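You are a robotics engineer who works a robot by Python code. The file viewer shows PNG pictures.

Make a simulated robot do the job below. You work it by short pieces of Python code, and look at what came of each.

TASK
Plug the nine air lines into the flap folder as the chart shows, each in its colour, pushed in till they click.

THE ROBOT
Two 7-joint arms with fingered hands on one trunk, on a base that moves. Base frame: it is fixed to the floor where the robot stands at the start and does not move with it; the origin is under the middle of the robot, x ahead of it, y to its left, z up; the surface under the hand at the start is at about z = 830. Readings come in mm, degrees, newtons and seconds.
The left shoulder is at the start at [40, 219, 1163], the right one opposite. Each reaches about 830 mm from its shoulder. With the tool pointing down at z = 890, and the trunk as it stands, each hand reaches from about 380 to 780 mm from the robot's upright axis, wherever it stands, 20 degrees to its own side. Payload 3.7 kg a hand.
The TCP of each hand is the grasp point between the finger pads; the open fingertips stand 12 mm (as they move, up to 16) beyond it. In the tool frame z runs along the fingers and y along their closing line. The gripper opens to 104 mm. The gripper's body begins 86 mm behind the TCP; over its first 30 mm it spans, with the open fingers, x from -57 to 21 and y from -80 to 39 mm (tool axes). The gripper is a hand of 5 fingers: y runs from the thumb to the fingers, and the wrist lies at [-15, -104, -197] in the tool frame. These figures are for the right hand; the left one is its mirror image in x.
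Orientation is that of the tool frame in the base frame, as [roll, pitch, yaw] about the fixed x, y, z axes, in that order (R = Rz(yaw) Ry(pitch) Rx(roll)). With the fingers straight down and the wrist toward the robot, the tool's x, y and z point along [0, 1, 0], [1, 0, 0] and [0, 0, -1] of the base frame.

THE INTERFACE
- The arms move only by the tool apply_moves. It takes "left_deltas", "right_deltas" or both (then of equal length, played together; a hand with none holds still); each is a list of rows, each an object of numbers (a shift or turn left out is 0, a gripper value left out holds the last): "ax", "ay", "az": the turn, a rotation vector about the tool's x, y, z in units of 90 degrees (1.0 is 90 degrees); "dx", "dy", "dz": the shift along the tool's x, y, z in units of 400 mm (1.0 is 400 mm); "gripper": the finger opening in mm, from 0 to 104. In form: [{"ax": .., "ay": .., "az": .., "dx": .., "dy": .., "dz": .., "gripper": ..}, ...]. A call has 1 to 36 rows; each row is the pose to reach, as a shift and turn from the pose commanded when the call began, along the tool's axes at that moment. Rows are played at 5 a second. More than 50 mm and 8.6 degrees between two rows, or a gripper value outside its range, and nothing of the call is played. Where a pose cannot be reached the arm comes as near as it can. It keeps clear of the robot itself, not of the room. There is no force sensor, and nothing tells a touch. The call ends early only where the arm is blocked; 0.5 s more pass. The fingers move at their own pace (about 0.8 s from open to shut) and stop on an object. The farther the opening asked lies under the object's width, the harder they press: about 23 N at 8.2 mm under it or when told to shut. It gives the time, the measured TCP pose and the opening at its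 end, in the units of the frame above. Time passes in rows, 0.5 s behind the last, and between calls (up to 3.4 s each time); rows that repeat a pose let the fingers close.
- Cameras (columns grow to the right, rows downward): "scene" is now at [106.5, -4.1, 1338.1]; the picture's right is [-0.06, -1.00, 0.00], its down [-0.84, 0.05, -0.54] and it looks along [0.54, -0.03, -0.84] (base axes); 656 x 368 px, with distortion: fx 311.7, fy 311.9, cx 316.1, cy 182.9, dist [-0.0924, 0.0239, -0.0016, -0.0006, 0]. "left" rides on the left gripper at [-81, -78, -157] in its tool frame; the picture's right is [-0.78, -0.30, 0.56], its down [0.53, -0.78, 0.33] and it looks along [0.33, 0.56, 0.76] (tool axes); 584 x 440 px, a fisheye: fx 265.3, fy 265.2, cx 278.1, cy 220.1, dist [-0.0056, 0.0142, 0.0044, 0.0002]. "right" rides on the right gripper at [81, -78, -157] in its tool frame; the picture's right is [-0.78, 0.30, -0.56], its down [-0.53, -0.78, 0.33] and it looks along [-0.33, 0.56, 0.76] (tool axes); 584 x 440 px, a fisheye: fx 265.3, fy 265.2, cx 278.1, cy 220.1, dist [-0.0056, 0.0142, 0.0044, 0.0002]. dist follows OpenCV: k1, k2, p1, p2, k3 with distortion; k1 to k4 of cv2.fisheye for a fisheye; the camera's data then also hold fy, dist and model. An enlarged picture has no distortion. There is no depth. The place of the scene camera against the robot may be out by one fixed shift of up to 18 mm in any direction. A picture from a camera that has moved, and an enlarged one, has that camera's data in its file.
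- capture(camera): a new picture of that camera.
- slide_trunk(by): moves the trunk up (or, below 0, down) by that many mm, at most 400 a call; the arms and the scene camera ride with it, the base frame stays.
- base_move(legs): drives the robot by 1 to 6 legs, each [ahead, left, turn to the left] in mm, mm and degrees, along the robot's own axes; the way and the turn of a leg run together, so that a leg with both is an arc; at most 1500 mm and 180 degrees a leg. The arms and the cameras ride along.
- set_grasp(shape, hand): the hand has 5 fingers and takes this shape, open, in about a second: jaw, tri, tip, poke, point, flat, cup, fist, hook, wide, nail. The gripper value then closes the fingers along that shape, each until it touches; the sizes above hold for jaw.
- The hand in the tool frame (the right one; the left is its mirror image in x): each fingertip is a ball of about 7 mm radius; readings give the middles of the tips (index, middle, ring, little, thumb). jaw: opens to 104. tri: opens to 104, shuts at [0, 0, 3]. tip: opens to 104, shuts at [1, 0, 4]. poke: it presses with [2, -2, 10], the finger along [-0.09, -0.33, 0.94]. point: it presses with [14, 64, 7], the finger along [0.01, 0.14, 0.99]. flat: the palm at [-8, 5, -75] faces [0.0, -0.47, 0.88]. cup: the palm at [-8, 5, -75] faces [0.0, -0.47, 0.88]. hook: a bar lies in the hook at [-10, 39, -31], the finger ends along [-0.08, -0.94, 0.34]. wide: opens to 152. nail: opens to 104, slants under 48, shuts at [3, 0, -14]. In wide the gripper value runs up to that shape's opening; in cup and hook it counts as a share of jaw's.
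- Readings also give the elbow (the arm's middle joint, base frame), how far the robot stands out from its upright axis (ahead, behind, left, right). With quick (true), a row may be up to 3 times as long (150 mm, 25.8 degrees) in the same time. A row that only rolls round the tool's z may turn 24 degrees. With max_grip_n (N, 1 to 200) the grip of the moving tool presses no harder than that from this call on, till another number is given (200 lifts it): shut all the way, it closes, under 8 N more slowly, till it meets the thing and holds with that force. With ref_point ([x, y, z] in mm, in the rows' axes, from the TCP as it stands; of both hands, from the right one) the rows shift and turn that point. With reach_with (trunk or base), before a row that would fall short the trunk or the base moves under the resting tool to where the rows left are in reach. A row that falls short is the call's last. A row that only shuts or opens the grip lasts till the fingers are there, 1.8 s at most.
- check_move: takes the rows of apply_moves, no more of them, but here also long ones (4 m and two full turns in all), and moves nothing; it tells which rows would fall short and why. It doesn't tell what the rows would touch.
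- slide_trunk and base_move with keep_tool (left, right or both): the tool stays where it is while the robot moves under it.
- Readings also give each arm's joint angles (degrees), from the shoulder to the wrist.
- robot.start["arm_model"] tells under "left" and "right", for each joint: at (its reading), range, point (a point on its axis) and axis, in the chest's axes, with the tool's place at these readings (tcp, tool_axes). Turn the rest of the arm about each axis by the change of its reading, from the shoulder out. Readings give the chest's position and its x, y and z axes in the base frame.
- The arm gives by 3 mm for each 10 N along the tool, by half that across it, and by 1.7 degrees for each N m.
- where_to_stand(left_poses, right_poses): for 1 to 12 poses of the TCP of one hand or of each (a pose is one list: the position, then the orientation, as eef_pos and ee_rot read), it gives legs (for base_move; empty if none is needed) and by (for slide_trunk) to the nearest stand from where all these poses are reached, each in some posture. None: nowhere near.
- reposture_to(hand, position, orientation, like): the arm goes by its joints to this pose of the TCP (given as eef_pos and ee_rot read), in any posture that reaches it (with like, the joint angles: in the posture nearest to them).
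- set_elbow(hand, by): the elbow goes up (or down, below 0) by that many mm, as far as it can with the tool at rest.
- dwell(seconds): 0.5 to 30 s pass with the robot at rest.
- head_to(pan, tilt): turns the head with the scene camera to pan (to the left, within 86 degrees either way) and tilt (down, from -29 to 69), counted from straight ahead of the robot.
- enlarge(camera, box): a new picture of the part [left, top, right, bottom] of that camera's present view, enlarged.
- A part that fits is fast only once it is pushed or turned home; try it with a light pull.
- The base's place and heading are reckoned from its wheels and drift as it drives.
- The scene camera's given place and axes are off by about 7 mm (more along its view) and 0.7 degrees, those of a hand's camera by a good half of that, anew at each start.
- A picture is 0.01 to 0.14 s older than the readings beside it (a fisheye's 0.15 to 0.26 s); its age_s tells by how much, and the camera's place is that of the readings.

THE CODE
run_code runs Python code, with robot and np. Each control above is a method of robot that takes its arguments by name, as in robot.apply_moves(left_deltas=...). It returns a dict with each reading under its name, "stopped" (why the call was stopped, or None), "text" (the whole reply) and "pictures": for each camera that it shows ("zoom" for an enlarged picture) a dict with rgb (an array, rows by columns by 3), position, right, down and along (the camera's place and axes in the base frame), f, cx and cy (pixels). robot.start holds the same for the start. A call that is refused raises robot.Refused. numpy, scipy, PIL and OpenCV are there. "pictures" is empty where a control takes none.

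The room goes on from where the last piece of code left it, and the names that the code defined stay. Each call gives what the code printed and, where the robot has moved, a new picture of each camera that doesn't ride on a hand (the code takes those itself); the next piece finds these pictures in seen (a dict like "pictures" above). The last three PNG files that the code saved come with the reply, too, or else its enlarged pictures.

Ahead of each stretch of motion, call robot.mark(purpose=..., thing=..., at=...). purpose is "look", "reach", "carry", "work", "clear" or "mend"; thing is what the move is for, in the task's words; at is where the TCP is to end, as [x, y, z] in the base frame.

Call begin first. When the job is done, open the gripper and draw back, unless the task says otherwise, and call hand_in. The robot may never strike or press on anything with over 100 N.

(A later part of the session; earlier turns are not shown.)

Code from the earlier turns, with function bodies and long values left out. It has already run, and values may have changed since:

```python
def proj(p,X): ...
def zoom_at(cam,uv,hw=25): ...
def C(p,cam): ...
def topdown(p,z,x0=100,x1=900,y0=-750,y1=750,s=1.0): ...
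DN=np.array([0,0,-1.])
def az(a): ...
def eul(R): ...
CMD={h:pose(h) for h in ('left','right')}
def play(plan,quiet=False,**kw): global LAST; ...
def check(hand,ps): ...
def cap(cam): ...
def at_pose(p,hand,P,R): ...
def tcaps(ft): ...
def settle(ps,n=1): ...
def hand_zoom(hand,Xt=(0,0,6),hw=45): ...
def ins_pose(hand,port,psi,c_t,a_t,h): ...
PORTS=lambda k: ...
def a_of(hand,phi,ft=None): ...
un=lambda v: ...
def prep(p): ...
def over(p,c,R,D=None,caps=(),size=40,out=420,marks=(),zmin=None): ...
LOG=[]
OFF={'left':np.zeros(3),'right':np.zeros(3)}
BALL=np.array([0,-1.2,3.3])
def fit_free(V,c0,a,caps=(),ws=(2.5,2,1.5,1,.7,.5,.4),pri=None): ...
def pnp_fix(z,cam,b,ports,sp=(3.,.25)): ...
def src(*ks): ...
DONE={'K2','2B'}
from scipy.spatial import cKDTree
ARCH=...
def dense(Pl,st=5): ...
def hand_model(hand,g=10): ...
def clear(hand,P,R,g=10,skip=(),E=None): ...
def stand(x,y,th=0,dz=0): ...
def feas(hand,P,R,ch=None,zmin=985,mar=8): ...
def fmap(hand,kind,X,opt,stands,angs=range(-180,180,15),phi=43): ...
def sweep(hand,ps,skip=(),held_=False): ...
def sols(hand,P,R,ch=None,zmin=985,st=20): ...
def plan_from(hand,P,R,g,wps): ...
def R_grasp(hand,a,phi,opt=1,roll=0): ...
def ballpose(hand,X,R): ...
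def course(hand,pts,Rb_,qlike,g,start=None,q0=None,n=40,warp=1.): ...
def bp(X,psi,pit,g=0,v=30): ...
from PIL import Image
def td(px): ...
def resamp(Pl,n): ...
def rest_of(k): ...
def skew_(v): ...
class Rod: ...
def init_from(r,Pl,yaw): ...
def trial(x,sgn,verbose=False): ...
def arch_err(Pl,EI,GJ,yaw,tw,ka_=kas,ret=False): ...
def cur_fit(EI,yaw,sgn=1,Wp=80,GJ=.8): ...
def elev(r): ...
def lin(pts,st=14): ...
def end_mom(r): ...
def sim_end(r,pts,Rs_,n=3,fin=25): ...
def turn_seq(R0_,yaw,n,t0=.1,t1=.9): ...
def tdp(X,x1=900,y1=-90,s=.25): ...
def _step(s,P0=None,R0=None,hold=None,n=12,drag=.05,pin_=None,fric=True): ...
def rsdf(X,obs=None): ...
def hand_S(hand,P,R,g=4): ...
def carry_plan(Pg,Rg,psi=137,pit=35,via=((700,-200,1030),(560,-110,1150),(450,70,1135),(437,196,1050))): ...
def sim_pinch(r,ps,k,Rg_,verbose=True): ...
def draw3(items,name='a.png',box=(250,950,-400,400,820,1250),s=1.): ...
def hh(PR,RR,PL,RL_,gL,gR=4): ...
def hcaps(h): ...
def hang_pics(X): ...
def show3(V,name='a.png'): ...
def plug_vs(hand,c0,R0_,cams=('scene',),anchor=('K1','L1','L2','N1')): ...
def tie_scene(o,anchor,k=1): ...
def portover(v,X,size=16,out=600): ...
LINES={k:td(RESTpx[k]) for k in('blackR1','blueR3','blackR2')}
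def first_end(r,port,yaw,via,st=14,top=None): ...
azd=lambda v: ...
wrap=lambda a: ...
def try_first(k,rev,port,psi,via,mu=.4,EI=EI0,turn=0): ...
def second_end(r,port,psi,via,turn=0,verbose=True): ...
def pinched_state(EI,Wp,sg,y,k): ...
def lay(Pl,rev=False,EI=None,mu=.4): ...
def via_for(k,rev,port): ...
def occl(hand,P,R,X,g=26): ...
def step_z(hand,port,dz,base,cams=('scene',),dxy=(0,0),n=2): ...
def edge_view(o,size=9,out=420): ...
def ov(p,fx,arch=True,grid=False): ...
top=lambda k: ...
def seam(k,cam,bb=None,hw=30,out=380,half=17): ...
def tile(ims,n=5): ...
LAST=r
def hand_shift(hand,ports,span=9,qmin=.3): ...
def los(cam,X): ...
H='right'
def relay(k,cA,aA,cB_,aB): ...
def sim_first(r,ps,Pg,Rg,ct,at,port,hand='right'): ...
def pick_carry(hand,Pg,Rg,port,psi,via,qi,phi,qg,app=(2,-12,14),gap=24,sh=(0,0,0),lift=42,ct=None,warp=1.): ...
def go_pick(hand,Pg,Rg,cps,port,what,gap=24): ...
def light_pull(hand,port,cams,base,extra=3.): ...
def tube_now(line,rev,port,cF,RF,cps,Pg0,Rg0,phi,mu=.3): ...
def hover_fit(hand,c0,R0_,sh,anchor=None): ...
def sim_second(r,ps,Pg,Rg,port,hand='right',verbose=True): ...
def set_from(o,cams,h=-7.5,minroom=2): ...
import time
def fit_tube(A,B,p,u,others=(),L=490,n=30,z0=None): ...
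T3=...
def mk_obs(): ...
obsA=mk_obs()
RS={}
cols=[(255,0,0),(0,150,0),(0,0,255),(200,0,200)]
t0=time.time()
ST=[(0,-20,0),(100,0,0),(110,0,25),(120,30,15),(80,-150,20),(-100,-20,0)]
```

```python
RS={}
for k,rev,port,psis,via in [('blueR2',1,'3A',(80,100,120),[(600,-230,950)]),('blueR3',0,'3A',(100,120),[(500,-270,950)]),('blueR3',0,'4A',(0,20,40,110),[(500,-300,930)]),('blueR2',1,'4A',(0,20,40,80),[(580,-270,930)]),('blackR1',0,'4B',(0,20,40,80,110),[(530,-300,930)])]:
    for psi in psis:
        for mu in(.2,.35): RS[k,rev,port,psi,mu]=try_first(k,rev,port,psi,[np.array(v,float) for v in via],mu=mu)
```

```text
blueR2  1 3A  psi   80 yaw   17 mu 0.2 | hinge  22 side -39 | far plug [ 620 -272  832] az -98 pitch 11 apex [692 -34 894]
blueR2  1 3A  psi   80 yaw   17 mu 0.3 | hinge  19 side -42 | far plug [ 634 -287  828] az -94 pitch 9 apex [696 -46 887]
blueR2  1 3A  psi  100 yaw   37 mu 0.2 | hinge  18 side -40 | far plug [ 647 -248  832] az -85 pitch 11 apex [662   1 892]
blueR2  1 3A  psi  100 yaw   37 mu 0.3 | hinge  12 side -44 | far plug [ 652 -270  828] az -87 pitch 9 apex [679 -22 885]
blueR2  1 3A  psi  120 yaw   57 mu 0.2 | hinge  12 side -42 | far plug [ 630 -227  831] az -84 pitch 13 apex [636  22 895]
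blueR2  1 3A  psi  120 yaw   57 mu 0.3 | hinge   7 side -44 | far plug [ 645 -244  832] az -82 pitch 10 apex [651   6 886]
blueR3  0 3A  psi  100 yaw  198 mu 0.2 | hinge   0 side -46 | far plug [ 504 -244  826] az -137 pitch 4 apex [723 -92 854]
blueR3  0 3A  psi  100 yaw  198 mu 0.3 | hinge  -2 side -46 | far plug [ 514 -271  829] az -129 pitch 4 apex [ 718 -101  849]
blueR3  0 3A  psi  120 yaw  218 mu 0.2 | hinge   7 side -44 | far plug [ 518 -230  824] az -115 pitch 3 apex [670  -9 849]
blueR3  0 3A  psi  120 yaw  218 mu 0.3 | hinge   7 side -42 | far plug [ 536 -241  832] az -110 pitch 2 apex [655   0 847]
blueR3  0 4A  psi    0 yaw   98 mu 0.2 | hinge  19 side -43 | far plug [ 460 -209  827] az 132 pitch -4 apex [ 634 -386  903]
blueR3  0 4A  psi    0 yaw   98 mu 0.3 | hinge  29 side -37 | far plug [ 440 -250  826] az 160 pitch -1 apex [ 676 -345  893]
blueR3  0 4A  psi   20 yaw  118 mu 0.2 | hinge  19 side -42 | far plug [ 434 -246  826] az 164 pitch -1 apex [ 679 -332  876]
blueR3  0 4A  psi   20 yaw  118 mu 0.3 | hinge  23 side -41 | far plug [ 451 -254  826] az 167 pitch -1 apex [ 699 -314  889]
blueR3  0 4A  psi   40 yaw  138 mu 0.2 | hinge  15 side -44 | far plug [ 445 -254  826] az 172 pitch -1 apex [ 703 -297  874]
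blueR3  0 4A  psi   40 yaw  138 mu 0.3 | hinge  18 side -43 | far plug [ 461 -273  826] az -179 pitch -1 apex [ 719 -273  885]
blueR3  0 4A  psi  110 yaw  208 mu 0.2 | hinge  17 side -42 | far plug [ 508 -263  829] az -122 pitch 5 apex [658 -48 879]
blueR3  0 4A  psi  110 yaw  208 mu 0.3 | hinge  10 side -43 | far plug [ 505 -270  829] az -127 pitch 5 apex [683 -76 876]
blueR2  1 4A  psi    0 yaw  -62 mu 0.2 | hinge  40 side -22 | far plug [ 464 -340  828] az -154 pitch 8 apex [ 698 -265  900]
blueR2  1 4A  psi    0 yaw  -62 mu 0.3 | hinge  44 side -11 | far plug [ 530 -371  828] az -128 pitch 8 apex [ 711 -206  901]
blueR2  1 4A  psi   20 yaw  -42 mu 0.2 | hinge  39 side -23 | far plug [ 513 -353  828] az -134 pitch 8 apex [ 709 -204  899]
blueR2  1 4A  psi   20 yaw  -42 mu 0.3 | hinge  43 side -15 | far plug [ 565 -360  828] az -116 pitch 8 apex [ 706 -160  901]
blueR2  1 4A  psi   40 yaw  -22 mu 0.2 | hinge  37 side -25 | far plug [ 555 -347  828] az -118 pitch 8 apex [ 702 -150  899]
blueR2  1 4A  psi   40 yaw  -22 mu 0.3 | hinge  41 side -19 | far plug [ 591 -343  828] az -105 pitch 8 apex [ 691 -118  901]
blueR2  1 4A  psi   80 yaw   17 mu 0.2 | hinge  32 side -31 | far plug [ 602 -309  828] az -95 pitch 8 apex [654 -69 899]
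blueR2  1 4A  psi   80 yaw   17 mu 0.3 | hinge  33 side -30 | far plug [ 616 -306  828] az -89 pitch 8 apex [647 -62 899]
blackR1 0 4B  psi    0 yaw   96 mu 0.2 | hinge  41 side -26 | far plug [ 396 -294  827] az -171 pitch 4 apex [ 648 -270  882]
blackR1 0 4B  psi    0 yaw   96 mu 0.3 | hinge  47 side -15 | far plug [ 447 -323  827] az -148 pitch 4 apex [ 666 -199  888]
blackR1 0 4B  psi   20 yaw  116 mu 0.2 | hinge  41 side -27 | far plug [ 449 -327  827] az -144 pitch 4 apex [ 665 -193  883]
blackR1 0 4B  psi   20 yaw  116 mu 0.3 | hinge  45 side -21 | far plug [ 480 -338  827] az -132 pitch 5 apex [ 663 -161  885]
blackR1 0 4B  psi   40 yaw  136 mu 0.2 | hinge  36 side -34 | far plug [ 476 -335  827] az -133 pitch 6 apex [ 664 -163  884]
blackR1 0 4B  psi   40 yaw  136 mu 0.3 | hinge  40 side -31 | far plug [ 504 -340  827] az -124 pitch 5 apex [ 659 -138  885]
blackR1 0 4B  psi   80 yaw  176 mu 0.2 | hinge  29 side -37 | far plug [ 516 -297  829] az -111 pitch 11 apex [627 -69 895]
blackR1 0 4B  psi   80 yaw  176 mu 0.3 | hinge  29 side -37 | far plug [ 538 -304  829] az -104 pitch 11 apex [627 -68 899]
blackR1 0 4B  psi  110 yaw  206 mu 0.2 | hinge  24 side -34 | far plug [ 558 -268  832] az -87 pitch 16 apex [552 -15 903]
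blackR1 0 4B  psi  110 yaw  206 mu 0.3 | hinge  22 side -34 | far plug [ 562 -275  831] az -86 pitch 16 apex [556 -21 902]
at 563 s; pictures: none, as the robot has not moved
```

```python
print(LAST['text'][:1500])
def pickpose(c,al,phi=45,pit=0,back=1.5,roll=0):
    a=az(al)*np.cos(np.radians(pit))+DN*np.sin(np.radians(pit));R=R_grasp(H,a,phi,roll=roll);return ballpose(H,np.array(c,float)-a*back,R),R
for s in[(105,0,22),(100,0,18),(110,0,25)]:
    print('STAND',s)
    for nm,(P,R) in [('pick1',pickpose((612,-339,830),-117)),('3A',ins_pose(H,'3A',82,BALL+a_of(H,45),a_of(H,45),0)),('pick2',pickpose((625,-280,830),-96,pit=9))]:
        print(nm,P.round(),np.round(clear(H,P,R)));sols(H,P,R,stand(*s),st=15)
```

```text
time: 562.5
left_eef_pos: [398.1, 79.5, 1017.0]
left_ee_rot: [-178.6, -69.8, -32.0]
left_finger_gap: 23.7
left_shape: tip
left_fingertips: [[0.1, 17.8, 4.5], [9.7, -3.9, -47.1], [24.9, -7.1, -55.9], [36.1, -7.1, -60.8], [0.9, -18.8, 2.5]]
left_joint angles: [34.7, 71.6, -46.8, 135.0, -76.5, 23.0, 69.0]
left_elbow: [119.8, 494.0, 1089.8]
right_eef_pos: [481.0, -122.3, 897.2]
right_ee_rot: [159.0, 40.6, -154.9]
right_finger_gap: 8.1
right_shape: tip
right_fingertips: [[1.0, 9.3, 3.7], [-8.8, -2.6, -59.2], [-24.8, -5.5, -65.2], [-37.6, -7.2, -71.4], [-8.7, -10.0, 0.8]]
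right_joint angles: [39.3, 39.6, -40.2, 87.1, 114.0, -71.0, -117.4]
right_elbow: [206.2, -432.3, 989.1]
right joints allow a turn about the tool's z of: [80.0, -200.0]
trunk travel left (down, up): [-414.0, 58.0]
robot x, y, heading: [-1.3, -18.5, -0.2]
stands out: [526.0, 334.0, 588.0, 490.0]
chest position: [0.7, -20.0, 1177.8]
chest axes: [[1.0, -0.0046, -0.0012], [0.0046, 1.0, -0.0003], [0.0012, 0.0003, 1.0]]
head pan, tilt: [-3.2, 57.3]
STAND (105, 0, 22)
pick1 [ 611. -338.  831.] [ -0. 177. 187.   0.]
   [  76.   11.  119.   37. -139. -107. -160.] [ 526. -152. 1085.]
   [  80.   14.  132.   37. -152. -104. -156.] [ 532. -162. 1102.]
   [ 76.  11. 119.  37.  41. 107.  20.] [ 526. -152. 1085.]
   [ 80.  14. 132.  37.  28. 104.  24.] [ 532. -162. 1102.]
3A [ 537. -133.  915.] [32. 71. 24.  0.]
   [  11.   57.   -3.  100.  116. -103. -140.] [ 372. -415. 1002.]
   [  16.   68.  -17.  100.  125.  -93. -146.] [ 380. -440. 1053.]
   [  35.   77.  -46.  100.  134.  -84. -154.] [ 392. -452. 1108.]
   [  92.   80. -112.  100.  145.  -76. -163.] [ 407. -448. 1164.]
   [ 110.    1.  134.  100. -119. -100.  112.] [ 509.  -94. 1266.]
   [ 11.  57.  -3. 100. -64. 103.  40.] [ 372. -415. 1002.]
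   [ 16.  68. -17. 100. -55.  93.  34.] [ 380. -440. 1053.]
   [ 35.  77. -46. 100. -46.  84.  26.] [ 392. -452. 1108.]
   [  92.   80. -112.  100.  -35.   76.   17.] [ 407. -448. 1164.]
   [-54. 108.  25. 100. -23.  70.   6.] [ 424. -430. 1216.]
   [-46. 119.   8. 100.  -9.  67.  -6.] [ 442. -399. 1261.]
   [110.   1. 134. 100.  61. 100. -68.] [ 509.  -94. 1266.]
   [-46. 130.  -3. 100.   5.  66. -19.] [ 460. -357. 1296.]
   [-48. 141. -12. 100.  19.  69. -32.] [ 477. -306. 1318.]
pick2 [ 622. -279.  831.] [  5. 115. 123.   0.]
   [  89.   40. -134.   59.  117. -102. -130.] [ 528. -274. 1152.]
   [ 67. -10.  86.  59.  67. 104. -11.] [ 478.  -46. 1047.]
   [ 74. -10. 100.  59.  54.  98.  -7.] [ 490.  -43. 1080.]
   [ 81.  -8. 115.  59.  42.  92.  -2.] [ 502.  -50. 1111.]
   [ 87.  -4. 128.  59.  29.  87.   5.] [ 513.  -65. 1140.]
   [  89.   40. -134.   59.  -63.  102.   50.] [ 528. -274. 1152.]
STAND (100, 0, 18)
pick1 [ 611. -338.  831.] [ -0. 177. 187.   0.]
3A [ 537. -133.  915.] [32. 71. 24.  0.]
   [  23.   55.  -15.   96.  116. -103. -141.] [ 370. -413. 1005.]
   [  32.   65.  -33.   96.  125.  -93. -147.] [ 378. -437. 1055.]
   [  54.   72.  -65.   96.  135.  -84. -154.] [ 389. -448. 1108.]
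   [  90.   73. -109.   96.  146.  -77. -163.] [ 403. -445. 1162.]
   [ 110.   -3.  136.   96. -117. -102.  116.] [ 492. -101. 1262.]
   [ 23.  55. -15.  96. -64. 103.  39.] [ 370. -413. 1005.]
   [ 32.  65. -33.  96. -55.  93.  33.] [ 378. -437. 1055.]
   [ 54.  72. -65.  96. -45.  84.  26.] [ 389. -448. 1108.]
   [  90.   73. -109.   96.  -34.   77.   17.] [ 403. -445. 1162.]
   [-55. 123.  18.  96.  -8.  68.  -6.] [ 435. -397. 1255.]
   [110.  -3. 136.  96.  63. 102. -64.] [ 492. -101. 1262.]
   [-52. 134.   5.  96.   6.  68. -18.] [ 451. -356. 1289.]
pick2 [ 622. -279.  831.] [  5. 115. 123.   0.]
   [  86.   33. -131.   51.  115. -106. -133.] [ 513. -264. 1139.]
   [ 68. -11.  85.  51.  66. 106.  -6.] [ 471.  -69. 1053.]
   [ 74. -10. 100.  51.  54. 101.  -3.] [ 480.  -68. 1081.]
   [ 80.  -9. 115.  51.  41.  96.   2.] [ 490.  -74. 1108.]
   [ 86.  -5. 129.  51.  28.  92.   7.] [ 499.  -87. 1132.]
   [  86.   33. -131.   51.  -65.  105.   47.] [ 513. -264. 1139.]
STAND (110, 0, 25)
pick1 [ 611. -338.  831.] [ -0. 177. 187.   0.]
   [  77.   11.  118.   45. -139. -103. -164.] [ 540. -128. 1090.]
   [  82.   14.  131.   45. -151. -100. -159.] [ 547. -141. 1111.]
   [ 72.   9. 105.  45.  54. 108.  12.] [ 532. -122. 1067.]
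   [ 77.  11. 118.  45.  41. 103.  16.] [ 540. -128. 1090.]
   [ 82.  14. 131.  45.  29. 100.  21.] [ 547. -141. 1111.]
3A [ 537. -133.  915.] [32. 71. 24.  0.]
   [   2.   57.    7.  104.  117. -103. -140.] [ 373. -416. 1000.]
   [   0.   69.   -2.  104.  125.  -93. -146.] [ 381. -442. 1052.]
   [   8.   80.  -19.  104.  134.  -83. -154.] [ 393. -453. 1109.]
   [ 100.   85. -120.  104.  144.  -75. -163.] [ 409. -450. 1166.]
   [ 111.    4.  132.  104. -120.  -99.  110.] [ 523.  -89. 1269.]
   [  2.  57.   7. 104. -63. 103.  40.] [ 373. -416. 1000.]
   [  0.  69.  -2. 104. -55.  93.  34.] [ 381. -442. 1052.]
   [  8.  80. -19. 104. -46.  83.  26.] [ 393. -453. 1109.]
   [ 100.   85. -120.  104.  -36.   75.   17.] [ 409. -450. 1166.]
   [-40. 104.  10. 104. -24.  69.   6.] [ 428. -432. 1219.]
   [-38. 116.  -2. 104. -10.  65.  -7.] [ 448. -400. 1265.]
   [111.   4. 132. 104.  60.  99. -70.] [ 523.  -89. 1269.]
   [-40. 127. -10. 104.   4.  65. -20.] [ 468. -358. 1300.]
   [-44. 138. -17. 104.  18.  67. -33.] [ 486. -306. 1323.]
pick2 [ 622. -279.  831.] [  5. 115. 123.   0.]
   [  83.   50. -118.   65.  106. -108. -124.] [ 529. -302. 1133.]
   [  92.   45. -137.   65.  117. -100. -127.] [ 540. -280. 1162.]
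   [ 66. -10.  87.  65.  67. 103. -14.] [ 485.  -30. 1042.]
   [ 74.  -9. 101.  65.  55.  95. -10.] [ 498.  -27. 1078.]
   [ 81.  -7. 115.  65.  43.  89.  -4.] [ 511.  -33. 1113.]
   [  83.   50. -118.   65.  -74.  108.   56.] [ 529. -302. 1133.]
   [ 88.  -3. 128.  65.  30.  84.   2.] [ 524.  -49. 1145.]
   [  92.   45. -137.   65.  -63.  100.   53.] [ 540. -280. 1162.]
   [ 93.   3. 141.  65.  16.  81.  10.] [ 535.  -73. 1172.]
at 563 s; pictures: none, as the robot has not moved
```

```python
ST=[(0,-20,0),(100,0,0),(110,0,20),(80,-150,0),(-100,-20,0)]
fmap(H,'pick',(612,-339,830),-1,ST,phi=43)
fmap(H,'pick',(500,-320,830),-1,ST,phi=43)
DONE.add('3B')
for k in('3A','4A','N2'): fmap(H,'ins',PORTS(k),-1,ST,angs=range(-30,150,10),phi=47)
fmap(H,'ins',PORTS('L1'),-1,ST+[(-100,150,0),(-100,250,0)],angs=range(-60,120,10),phi=47)
DONE.discard('3B')
```

```text
right pick [ 612 -339  830] B
                 -180 -165 -150 -135 -120 -105  -90  -75  -60  -45  -30  -15    0   15   30   45   60   75   90  105  120  135  150  165
(0, -20, 0)         0    0    0    0   23   14   12    9    7    7   11   15   19   25   36    0    0    0    0    0    0    0    0    0
(100, 0, 0)         0   18    6    8    8   11   10    6    6    6   11   17   18   18   18   17    7    0    0    0    0    0    0    0
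(110, 0, 20)       18   16    5    4    4    8    5    4   11   14   30   32   34   29   26   18    8    4    0    0    0    0    5   12
(80, -150, 0)       0    0    6    6    8   10   13   10    7    6    6    8   11   12   14   17   18    7    0    0    0    0    0    0
(-100, -20, 0)      0    0    0    0    0    0   27   18   13   18   29   40    0    0    0    0    0    0    0    0    0    0    0    0
hard               12   12   12   12   10  -12    0  -10    1   12   12   12   12   12   12   12   12   12   12   12   12   12   12   12
plugs              99   99   99   91   77   57   72   99   82   98   99   99   99   99   99   99   99   99   99   99   99   99   99   99
arch               99   99   99   83   64   43   40   48   88   99   99   99   99   99   99   99   99   99   99   99   99   99   99   99
arch len            0    0    0    0    0    0    0    0    0    0    0    0    0    0    0    0    0    0    0    0    0    0    0    0
right pick [ 500 -320  830] B
                 -180 -165 -150 -135 -120 -105  -90  -75  -60  -45  -30  -15    0   15   30   45   60   75   90  105  120  135  150  165
(0, -20, 0)         0    6    4    6    6   10   10    6    6    6    6   13   17   17   18   17    8    2    0    0    0    0    0    0
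(100, 0, 0)         2    2    2    4    2    4    5    5    5    5    7   20   23   23   15   14   14    7    6    4    2    6    3    2
(110, 0, 20)        1    0    2    0    0    0    0    0    0    0    0   36   38   40   39   43   21   17   13   14   14   13   17   10
(80, -150, 0)       0    2    2    4    4    4    4    5    6    5    5    5    8   10   11   11   12   11    7    6    4    0    0    0
(-100, -20, 0)      0    0    0    0   15   13   12    9    7    7   10   15   19   20   32    0    0    0    0    0    0    0    0    0
hard               12    5   -1  -11   -5   -7    9   -9   12   12   12   12   12   12   12   12   12   12   12   12   12   12   12   12
plugs              99   87   64   45   42   38   21  -12   17   69   99   99   99   99   99   99   99   99   99   99   99   99   99   99
arch               99   76   35    1   -4    5   -2    2   27   76   99   99   99   99   99   99   99   99   99   99   99   99   99   99
arch len            0    0    0    0   40    0   30    0    0    0    0    0    0    0    0    0    0    0    0    0    0    0    0    0
right ins [ 538. -131.  885.] B
                  -30  -20  -10    0   10   20   30   40   50   60   70   80   90  100  110  120  130  140
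(0, -20, 0)         4    4    6    7    7    6    6    5    5    5    9   11   12   12    8    9   13   29
(100, 0, 0)         4    4    4    6    4    6    3    3    4    4    5    7    9   11   10    6    8   11
(110, 0, 20)        2    2    0    0    0    0    0    0    0    0    0    0   20   25   20   22   19   20
(80, -150, 0)       0    0    0    0    4    6    7    8    8    4    5    5    8   10   13   13    7   10
(-100, -20, 0)      0    6    6    8    9   10   10    9    9   13   15   16   16   11   28   47    0    0
hard               18   18   19   18   14   14   15   19   16   15   15   14   14   16   16   16   17   18
plugs              -5   -5   -3    1    4   -1   -6   -5   -1    5   13   20   24   29   33   38   42   46
arch              -22  -32  -41  -34  -26  -36  -33  -15    1    9   16   24   31   35   39   44   48   51
arch len           99   99   99   99   99   99   99   95    0    0    0    0    0    0    0    0    0    0
right ins [ 523. -201.  885.] B
                  -30  -20  -10    0   10   20   30   40   50   60   70   80   90  100  110  120  130  140
(0, -20, 0)         4    6    4    5    5    4    4    4    5    6   10   11   12    9   10   14   22   25
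(100, 0, 0)         2    2    2    2    2    0    0    0    0    0    7   14   16   15   12   11   13   18
(110, 0, 20)        0    0    0    0    0    0    0    0    0    0    0    0   39   34   26   24   25   26
(80, -150, 0)       0    2    4    4    6    6    5    6    3    4    5    5    9   11   12   10    7   10
(-100, -20, 0)      3    4    5    8    7    8    8    8    6   12   13   16   15   19   37   47    0    0
hard               18   18   18   19   19   20   20   20   19   17   16   16   16   16   16   16   17   18
plugs              17   17   22   28   35   42   49   57   63   68   72   76   80   84   88   87   83   79
arch              -24  -49  -52  -37  -20   -1   17   39   62   73   78   82   86   90   93   92   89   85
arch len           99   99   99   99   95   25    0    0    0    0    0    0    0    0    0    0    0    0
right ins [ 250. -139.  885.] B
                  -30  -20  -10    0   10   20   30   40   50   60   70   80   90  100  110  120  130  140
(0, -20, 0)         2    0    0    0    0    0    0    0    0    0    0    0    0    0    0    0    9    8
(100, 0, 0)         0    0    0    0    0    0    0    0    0    0    0    0    0    0    0    0    0    0
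(110, 0, 20)        0    0    0    0    0    0    0    0    0    0    0    0    0    0    0    0    0    0
(80, -150, 0)       0    0    0    0    0    2    2    0    0    0    0    0    0    0    0    0    0    0
(-100, -20, 0)      4    4    4    4    2    0    0    0    0    0    0    0    0   10   12    7    7    8
hard               19   19   19   20   20   20   20   21   21   20   20   19   19   19   20   20   20   19
plugs              58   66   74   81   89   95   91   87   83   75   68   61   55   50   43   32   19    7
arch               62   72   79   87   95   99   96   92   87   80   72   65   59   54   48   37   25   11
arch len            0    0    0    0    0    0    0    0    0    0    0    0    0    0    0    0    0    0
right ins [409.  72. 885.] B
                  -60  -50  -40  -30  -20  -10    0   10   20   30   40   50   60   70   80   90  100  110
(0, -20, 0)         0    0    0    0    0    0    0    0    0    0    3    6    8    5    5    5    8   10
(100, 0, 0)         0    0    0    0    0    0    0    0    0    0    0    0    3    0    0    0    5    7
(110, 0, 20)        0    0    0    0    0    0    0    0    0    0    0    0    0    0    0    0    0    0
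(80, -150, 0)       0    0    0    0    0    0    0    0    0    0    0    0    0    3    5    5    5    6
(-100, -20, 0)      0    0    0    0    0    0    0    0    3    5    8    8    8    5    6   10   13   17
(-100, 150, 0)      0    0    2    2    4    4    6    7    7    7    5    4    5    6    9   11   14   11
(-100, 250, 0)      0    2    2    4    4    4    6    6    4    3    4    5    5    9   11   12   10    7
hard               19   19   19   19   18   18   19   19   19   19   20   20   20   21   20   20   20   21
plugs              33   42   38   37   42   54   59   47   40   39   27   15    5    6   11   16   22   26
arch              -16  -20  -17   -5   11   30   49   45   33   25   19   12    0  -15  -29  -36  -28  -21
arch len           70   70   60   30    0    0    0    0    0    0    0    0    0   90   99   99   99   99
at 563 s; pictures: none, as the robot has not moved
```

```python
RS={};it=[]
for psi in(20,35,50,65,80):
    for mu in(.2,.35):
        r=try_first('blueR3',0,'N2',psi,[np.array([390,-290,920.])],mu=mu);RS[psi,mu]=r;it.append((r.X,(int(255*(psi-20)/60),100,int(255*(80-psi)/60)),1+(mu>.3)))
it+=[(np.array([[199+.218*y,y,823] for y in(-700,300)]),(0,0,0),1),(np.array([[171,-218,830],[579,-306,830.]]),(0,0,0),1)]
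draw3(it+[(np.c_[LINES[k],np.full(len(LINES[k]),830)],(0,0,0),1) for k in('blueR2','blueR3','blackR1')],box=(50,800,-700,100,820,1120),s=1.3)
```

```text
blueR3  0 N2  psi   20 yaw  118 mu 0.2 | hinge -11 side -45 | far plug [ 357 -108  833] az 63 pitch -7 apex [ 237 -340  869]
blueR3  0 N2  psi   20 yaw  118 mu 0.3 | hinge  -8 side -46 | far plug [ 420 -131  833] az 44 pitch -1 apex [ 248 -333  861]
blueR3  0 N2  psi   35 yaw  133 mu 0.2 | hinge   7 side -44 | far plug [ 206 -136  826] az 144 pitch 7 apex [ 411 -282  904]
blueR3  0 N2  psi   35 yaw  133 mu 0.3 | hinge -12 side -45 | far plug [391 -99 827] az 68 pitch 6 apex [ 284 -339  876]
blueR3  0 N2  psi   50 yaw  148 mu 0.2 | hinge   7 side -46 | far plug [ 179 -166  833] az 168 pitch -1 apex [ 435 -227  875]
blueR3  0 N2  psi   50 yaw  148 mu 0.3 | hinge -24 side -38 | far plug [ 335 -118  824] az 84 pitch 5 apex [ 271 -355  915]
blueR3  0 N2  psi   65 yaw  163 mu 0.2 | hinge   8 side -45 | far plug [ 193 -218  827] az -168 pitch 2 apex [ 451 -169  876]
blueR3  0 N2  psi   65 yaw  163 mu 0.3 | hinge  11 side -44 | far plug [ 232 -220  827] az -164 pitch 3 apex [ 468 -155  917]
blueR3  0 N2  psi   80 yaw  178 mu 0.2 | hinge   7 side -47 | far plug [ 242 -270  826] az -143 pitch 0 apex [ 454 -117  878]
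blueR3  0 N2  psi   80 yaw  178 mu 0.3 | hinge   7 side -47 | far plug [ 238 -236  827] az -158 pitch 3 apex [ 464 -122  899]
at 563 s; pictures: a.png
```

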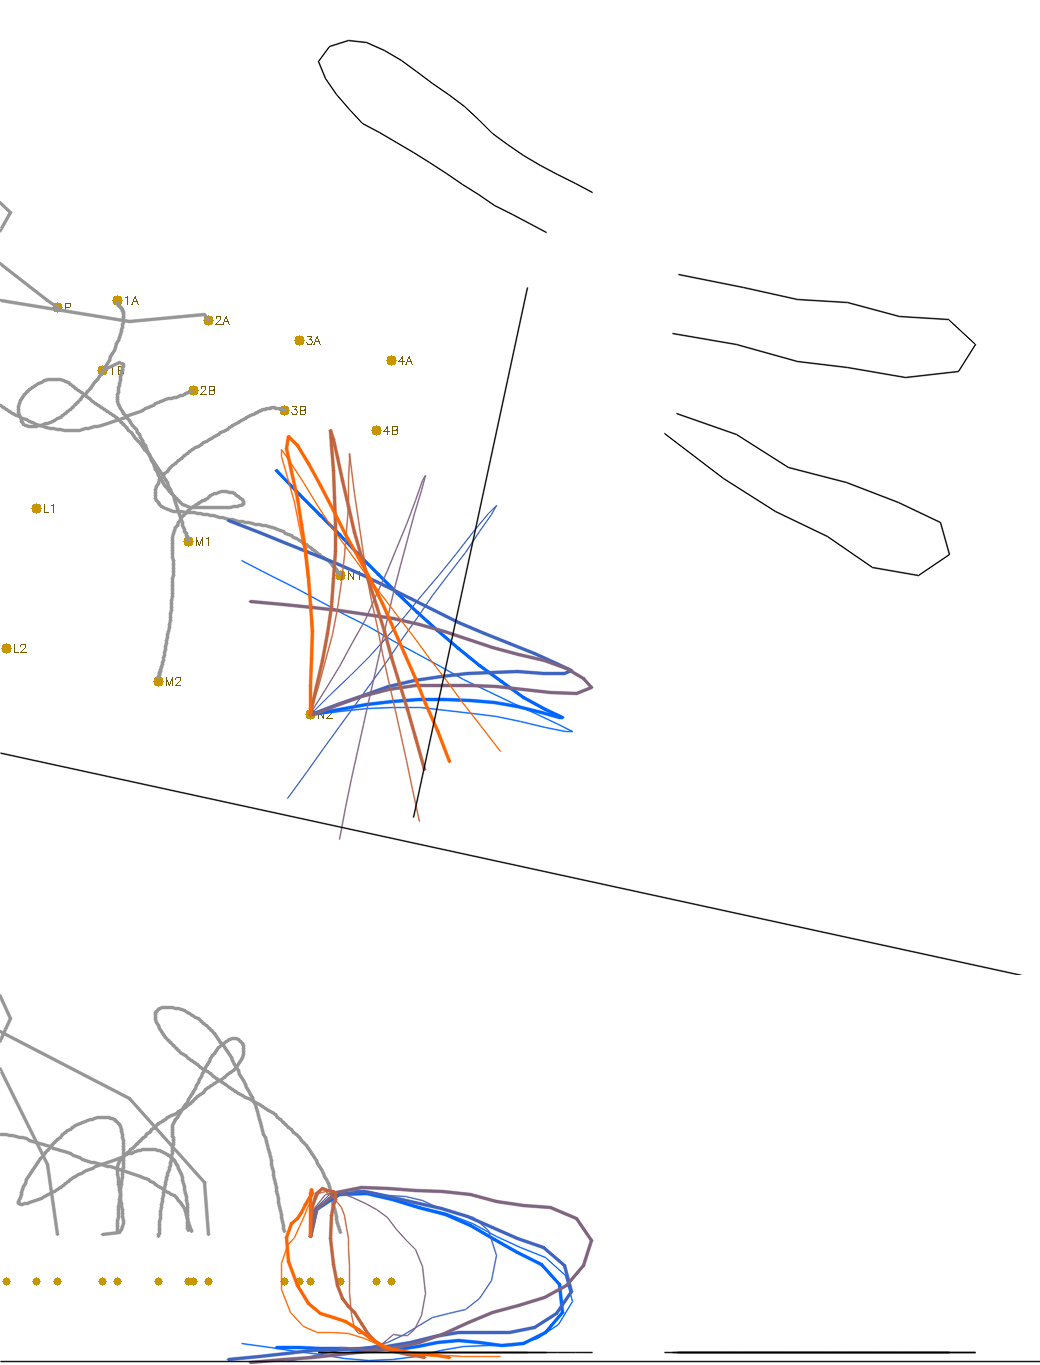

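```python
for n in('cF','RF','Pg','Rg','Pg0','Rg0'):
    if n in globals(): v=globals()[n];print(n,np.round(v,1) if np.ndim(v)==1 else (eul(v).round(1),'az z %.0f'%azd(v[:,2])))
print(LINES['blackR2'][[0,1,len(LINES['blackR2'])//2,-2,-1]].round())
import inspect
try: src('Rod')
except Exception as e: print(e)
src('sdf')
for o in LOG[-12:]: print(o['port'],round(o['t']),'psi %.0f'%azd(o['R'][:,2]),'phi %.0f'%o['phi'],o['tip'].round(1))
```

```text
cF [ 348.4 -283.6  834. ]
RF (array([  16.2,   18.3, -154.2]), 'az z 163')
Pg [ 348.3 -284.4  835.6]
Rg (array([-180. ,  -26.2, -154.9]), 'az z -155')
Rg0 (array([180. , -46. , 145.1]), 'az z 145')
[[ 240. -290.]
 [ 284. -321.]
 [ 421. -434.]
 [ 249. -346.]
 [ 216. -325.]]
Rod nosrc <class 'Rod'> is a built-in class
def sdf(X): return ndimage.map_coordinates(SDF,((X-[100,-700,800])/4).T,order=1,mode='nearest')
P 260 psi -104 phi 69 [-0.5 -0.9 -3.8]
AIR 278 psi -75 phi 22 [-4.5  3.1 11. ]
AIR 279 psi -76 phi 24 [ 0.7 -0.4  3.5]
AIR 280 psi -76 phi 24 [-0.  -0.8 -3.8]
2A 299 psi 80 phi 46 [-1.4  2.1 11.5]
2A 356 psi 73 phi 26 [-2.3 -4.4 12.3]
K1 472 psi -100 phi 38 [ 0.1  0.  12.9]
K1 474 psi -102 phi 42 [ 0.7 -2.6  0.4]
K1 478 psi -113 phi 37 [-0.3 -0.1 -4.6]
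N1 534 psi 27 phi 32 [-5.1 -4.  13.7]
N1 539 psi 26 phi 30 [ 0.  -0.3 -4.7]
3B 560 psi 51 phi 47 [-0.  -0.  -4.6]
at 563 s; pictures: none, as the robot has not moved
```

```python
a45=a_of(H,45)
PS={'pick1':pickpose((487,-390,830),70),'N2 50':ins_pose(H,'N2',50,BALL+a45,a45,0),'N2 65':ins_pose(H,'N2',65,BALL+a45,a45,0),
'far-160':pickpose((225,-245,831),-160,phi=40),'far-145':pickpose((240,-260,831),-145,phi=40),'far175':pickpose((200,-220,835),175,phi=40),'3A 60':ins_pose(H,'3A',60,BALL+a45,a45,0),'3A 70':ins_pose(H,'3A',70,BALL+a45,a45,0)}
print(' '*18,list(PS))
for s in[(0,-20,0),(-40,-20,0),(-80,-20,0),(-40,-80,0),(-80,-80,0),(-60,-20,10),(-100,-20,10),(-100,-80,10),(-60,-20,-10),(-20,-20,-10),(-40,-120,10),(-60,40,0)]:
    print('%-18s'%str(s),''.join('%9d'%len(feas(H,P,R,stand(*s))) for P,R in PS.values()))
print([np.round(clear(H,P,R)).tolist() for P,R in PS.values()])
```

```text
['pick1', 'N2 50', 'N2 65', 'far-160', 'far-145', 'far175', '3A 60', '3A 70']
(0, -20, 0)               21        0       14       12       10       10       19       15
(-40, -20, 0)             22       14       12       12       10       12       20       11
(-80, -20, 0)             21       12       12       12        8       12        0        0
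(-40, -80, 0)             19       12       11       14       12       12       21       18
(-80, -80, 0)             21       10       11       14       12       12        0        0
(-60, -20, 10)            20        0       13       10       10       14       21       14
(-100, -20, 10)           22       15       14       14        8       16       20        0
(-100, -80, 10)           23       13       12       14       10       12       26        0
(-60, -20, -10)           21       11       13       10       10       14        0        0
(-20, -20, -10)           19       10       11       12       10       12       19        0
(-40, -120, 10)           16        0       12       12       14       10       19       21
(-60, 40, 0)              19       12       13       10        8       14       16        0
[[8.0, 247.0, 249.0, 0.0], [35.0, 84.0, 89.0, 0.0], [35.0, 76.0, 80.0, 0.0], [7.0, 36.0, 50.0, 0.0], [5.0, 31.0, 41.0, 0.0], [11.0, 54.0, 67.0, 0.0], [33.0, 67.0, 13.0, 0.0], [32.0, 70.0, 17.0, 0.0]]
at 563 s; pictures: none, as the robot has not moved
```

```python
ch=None
Pk,Rk=pickpose((487,-390,830),78)
sols(H,Pk+[0,0,30],Rk,st=20)
print('N2');P,R=ins_pose(H,'N2',66,BALL+a45,a45,12);sols(H,P,R,st=20)
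print('far');P,R=pickpose((225,-245,831),-160,phi=40);sols(H,P,R,st=20)
print('3A');P,R=ins_pose(H,'3A',68,BALL+a45,a45,12);sols(H,P,R,st=20)
b=cap('scene');zz=zoom_at('scene',proj(C(b,'scene'),np.array([470,-420,830.])),40)
Image.fromarray(zz['rgb']).resize((1312,746)).save('a.png')
```

```text
[  3.  64. -11.  89. 103. -37.   9.] [  63. -523. 1037.]
   [  68.   -4.  100.   89.  -19. -107.  -59.] [ 330. -237. 1055.]
   [ 21.  76. -43.  89. 128. -24.  -3.] [  81. -545. 1100.]
   [  81.   -0.  116.   89.  -36. -101.  -72.] [ 349. -258. 1118.]
   [ 92.   7. 130.  89. -51. -90. -82.] [ 350. -296. 1176.]
   [ 81.  -0. 116.  89. 144. 101. 108.] [ 349. -258. 1118.]
   [  84.   78. -120.   89.   -2.   17.  139.] [ 115. -547. 1160.]
   [ 92.   7. 130.  89. 129.  90.  98.] [ 350. -296. 1176.]
N2
   [  10.   55.  -20.  133.  109.  -82. -120.] [  87. -495.  996.]
   [  31.   70.  -48.  133.  117.  -64. -128.] [ 111. -532. 1079.]
   [  87.   73. -111.  133.  131.  -48. -141.] [ 145. -539. 1166.]
   [ -59.  119.   28.  133.  154.  -37. -163.] [ 184. -513. 1248.]
   [ 10.  55. -20. 133. -71.  82.  60.] [  87. -495.  996.]
   [ 31.  70. -48. 133. -63.  64.  52.] [ 111. -532. 1079.]
   [  87.   73. -111.  133.  -49.   48.   39.] [ 145. -539. 1166.]
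   [-59. 119.  28. 133. -26.  37.  17.] [ 184. -513. 1248.]
   [-49. 136.  10. 133.   8.  34. -16.] [ 223. -459. 1314.]
far
   [ 39.  53. -62. 102. 109. -98. -53.] [ 173. -484. 1027.]
   [ 65.  56. -97. 102. 121. -83. -59.] [ 210. -493. 1095.]
   [  88.   50. -129.  102.  135.  -70.  -70.] [ 251. -475. 1159.]
   [ 39.  53. -62. 102. -71.  98. 127.] [ 173. -484. 1027.]
   [ 65.  56. -97. 102. -59.  83. 121.] [ 210. -493. 1095.]
   [  88.   50. -129.  102.  -45.   70.  110.] [ 251. -475. 1159.]
3A
   [  61.   25.  -44.   55.  106. -101. -147.] [ 301. -360. 1048.]
   [  69.   30.  -66.   55.  123.  -93. -151.] [ 306. -382. 1084.]
   [  79.   31.  -89.   55.  141.  -86. -157.] [ 313. -390. 1126.]
   [ 61.  25. -44.  55. -74. 101.  33.] [ 301. -360. 1048.]
   [ 69.  30. -66.  55. -57.  93.  29.] [ 306. -382. 1084.]
   [ 79.  31. -89.  55. -39.  86.  23.] [ 313. -390. 1126.]
   [  89.   30. -112.   55.  -20.   81.   14.] [ 321. -383. 1167.]
   [  98.   25. -134.   55.   -1.   79.    5.] [ 330. -362. 1204.]
at 563 s; pictures: a.png
```

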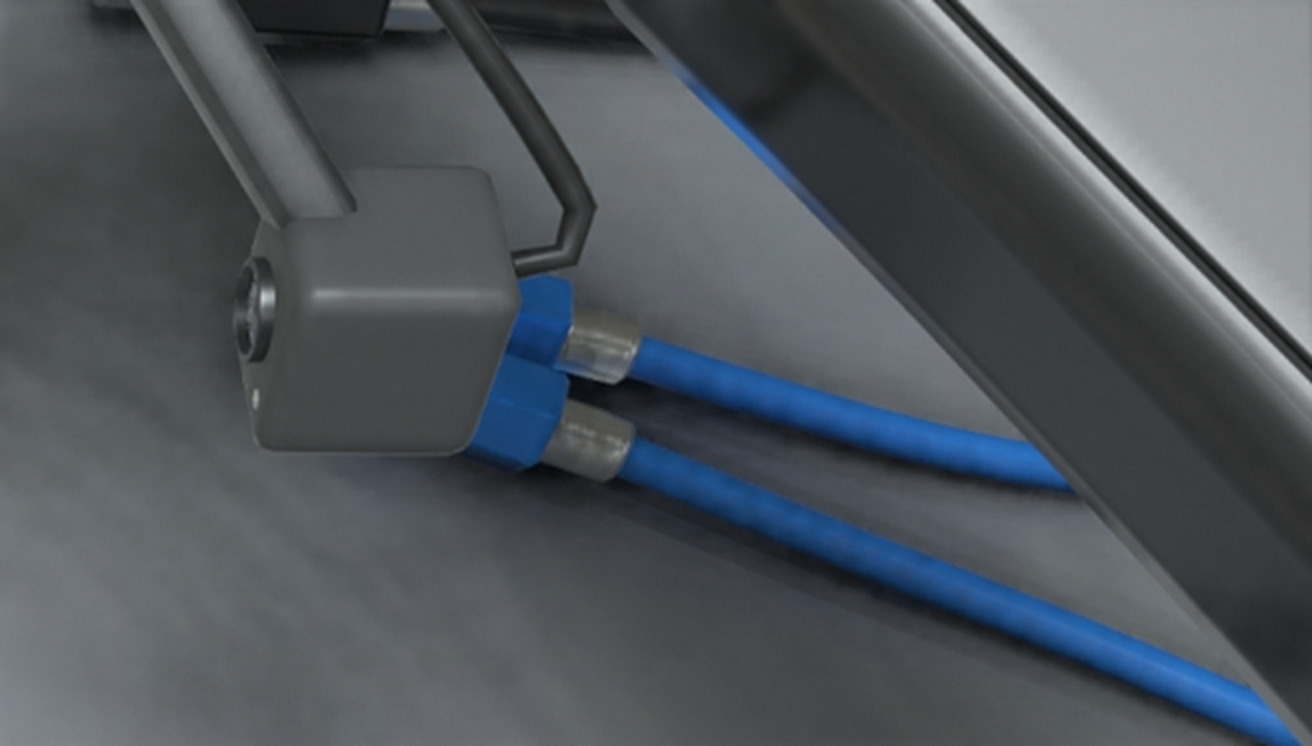

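```python
P,R=CMD[H];f=un(R[:,2]*[1,1,0]);P1=P+[0,0,-1];P2=P1-f*20+[0,-2,9]
Ph1,Rh1=pickpose((481,-428,830),74);Ph1=Ph1+[0,0,38]
rel=[(P1,R,24),(P1,R,24)]+plan_from(H,P1,R,24,[(P2,R,24,20)])
tr=plan_from(H,P2,R,24,[(P2+[-4,-32,22],R,22,35)]+course(H,[(470,-260,965),(478,-380,935),Ph1],Rh1,[15,72,-33,89,120,-28,0],14,start=(P2+[-4,-32,22],R)))
ps=settle(rel+tr);print(len(ps),check(H,ps));sweep(H,ps)
print('lowest',[int(min((P+hand_model(H)[:,:3]@R.T)[:,2]-hand_model(H)[:,3])) for P,R,g in ps])
```

```text
q [  40.   48.  -39.   91.  121.  -73. -119.] -> [ 15.  80. -38.  88. 135. -23.  -8.]
26 every row is in reach
right 
hard  19 19 19 18 35 46 56 67 79 88 97 99 99 99 99 99 99 99 99 99 99 90 77 64 47 47
plugs 57 57 57 54 59 72 84 97 99 99 99 99 99 99 99 99 99 99 99 99 99 99 99 99 99 99
arch  4 4 14 25 36 47 57 69 83 98 99 99 99 99 99 99 99 99 99 99 99 99 99 99 99 99
tips  23 23 21 23 35 48 60 72 85 99 99 99 99 99 99 99 99 99 99 99 99 99 99 99 99 99
lowest [893, 893, 898, 902, 921, 930, 936, 943, 948, 953, 957, 960, 962, 962, 961, 958, 954, 948, 941, 932, 922, 910, 898, 885, 867, 867]
at 563 s; pictures: scene
```

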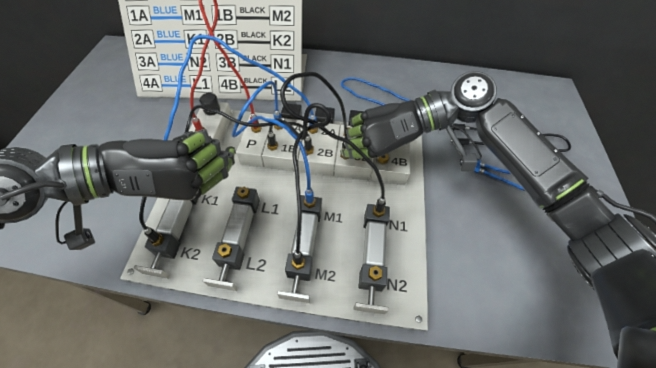

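```python
robot.mark(purpose='clear',thing='black air line plug in port 3B',at=list(ps[4][0]));DONE.add('3B')
r=play({H:ps[:5]},quiet=True)
robot.mark(purpose='reach',thing='blue air line for 3A-N2, first plug',at=list(ps[-1][0]))
r=play({H:ps[5:]});print(LAST['right_joint angles'])
b=cap('scene');r_=cap('right');zz=zoom_at('scene',proj(C(b,'scene'),np.array([475,-410,830.])),45);z3=zoom_at('scene',proj(C(b,'scene'),PORTS('3B')+[0,0,10]),40)
Image.fromarray(np.hstack([zz['rgb'],z3['rgb']])).save('a.png');Image.fromarray(r_['rgb']).resize((1168,880)).save('b.png')
```

```text
right t 569.3 pos [ 480.2 -435.8  869.1] err [ 0.87 -0.84  0.44] rot err 0.39 gap 13.0 q [ 19.  81. -43.  88. 138. -22.  -8.] elbow [71.2, -552.6, 1123.0] chest z 1176.8
[18.9, 80.9, -43.1, 88.2, 137.6, -22.0, -8.4]
at 569 s; pictures: scene, a.png, b.png
```

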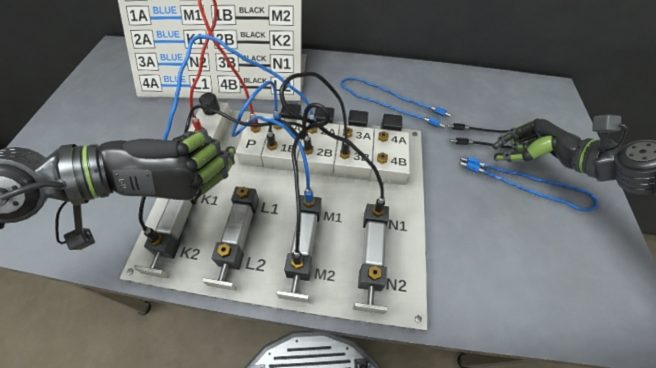

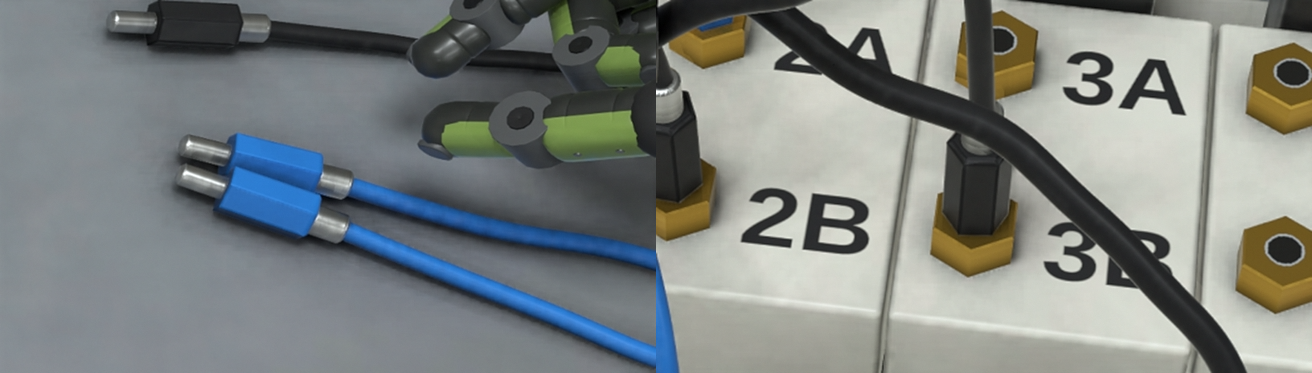

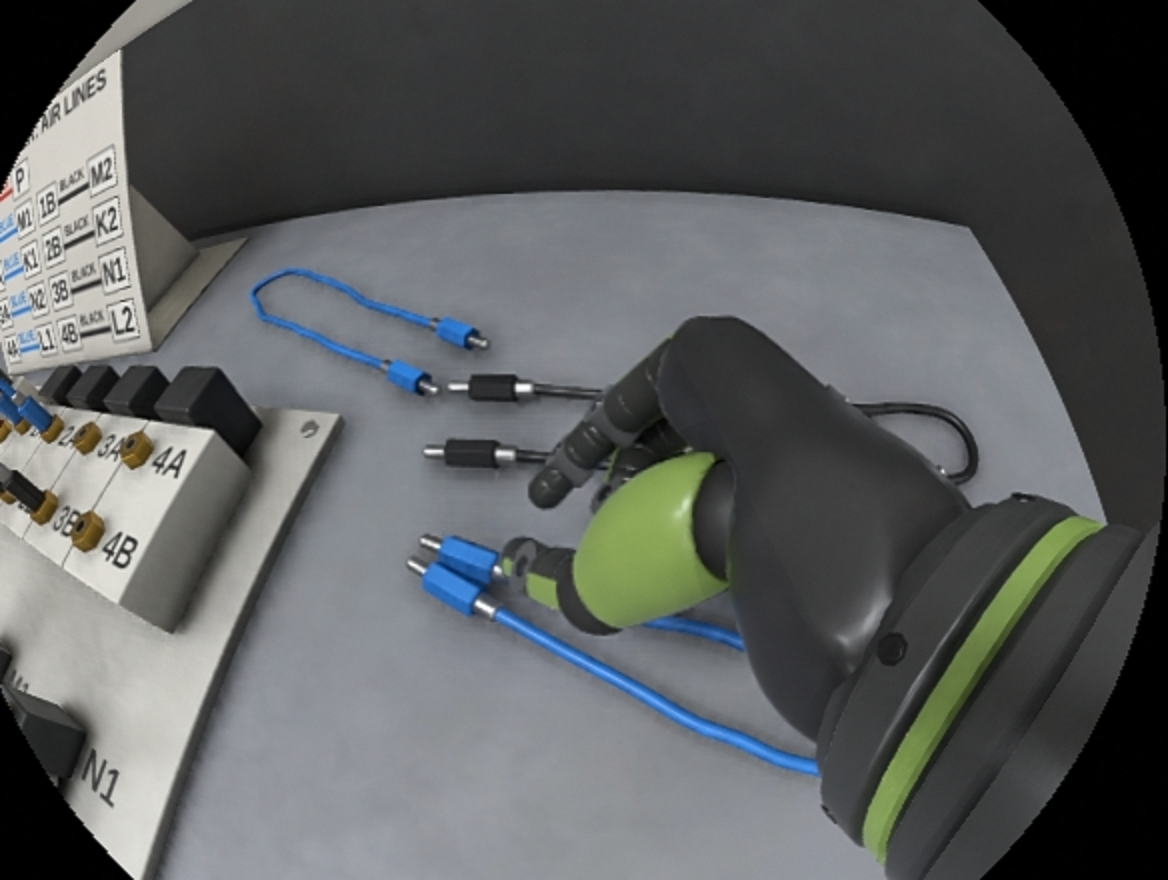

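```python
sh=hand_shift(H,['4A','4B','3A'])
P,R=CMD[H];Pt=P+OFF[H]+sh
b=cap('scene');pS=prep(pnp_fix(zoom_at('scene',proj(C(b,'scene'),np.array([478,-405,830.])),40),'scene',b,('N2','4B','4A','L2','L1')))
pH=prep(C(at_pose(hand_zoom(H,R.T@(np.array([478,-400,830.])-Pt),50),H,Pt,R),H))
pri=lambda c_,R_:np.array([(c_[2]-830.1)/1.,R_[2,0]/.05]);ft=np.array(LAST[H+'_fingertips']);caps=[(Pt+R@a,Pt+R@b_,r_) for a,b_,r_ in tcaps(ft)]
FP=[]
for c0,al in(((487,-390,830),72),((473,-386,830),62)):
    res=sorted([fit_free([pS,pH],np.array(c0,float)+[i,j,0],az(al+d),caps,ws=(1.5,1.,.6,.4),pri=pri) for i in(-2,2) for j in(-3,3) for d in(-5,5)],key=lambda x:-x[2])
    for c,Rr,s_,cost in res[:3]: print(c.round(1),eul(Rr).round(1),cost)
    FP.append(res[0][:2])
Image.fromarray(np.vstack([np.hstack([over(v,c,Rr,caps=caps,out=440,size=45) for v in(pS,pH)]) for c,Rr in FP])).save('a.png')
Image.fromarray(topdown(pS,826.5,400,540,-480,-340,.15)).save('b.png')
```

```text
[('4A', 0.72, [1.4, -2.5, -3.3]), ('4B', 0.72, [1.3, -2.1, -3.2]), ('3A', 0.75, [1.8, -2.3, -3.6])] -> [ 1.3 -2.2 -3.1]
scene tied to ['N2', '4B', '4A', 'L2', 'L1'] [-0.62  0.03 -0.26 -0.01 -0.07  0.  ]
[ 485.1 -393.1  830.7] [15.7  0.6 67.1] [(49, 130), (52, 165)]
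[ 484.8 -393.   830.3] [22.8 -3.2 77.4] [(32, 125), (38, 167)]
[ 488.6 -387.9  829.6] [ 0.3 -2.1 71.7] [(26, 127), (42, 173)]
[ 471.4 -388.8  829.5] [21.1 -0.9 58. ] [(39, 132), (49, 187)]
[ 470.7 -388.9  830.3] [21.   1.8 65.2] [(37, 130), (47, 188)]
[ 474.4 -389.   830.7] [16.7  4.2 55.1] [(44, 132), (35, 179)]
at 569 s; pictures: a.png, b.png
```

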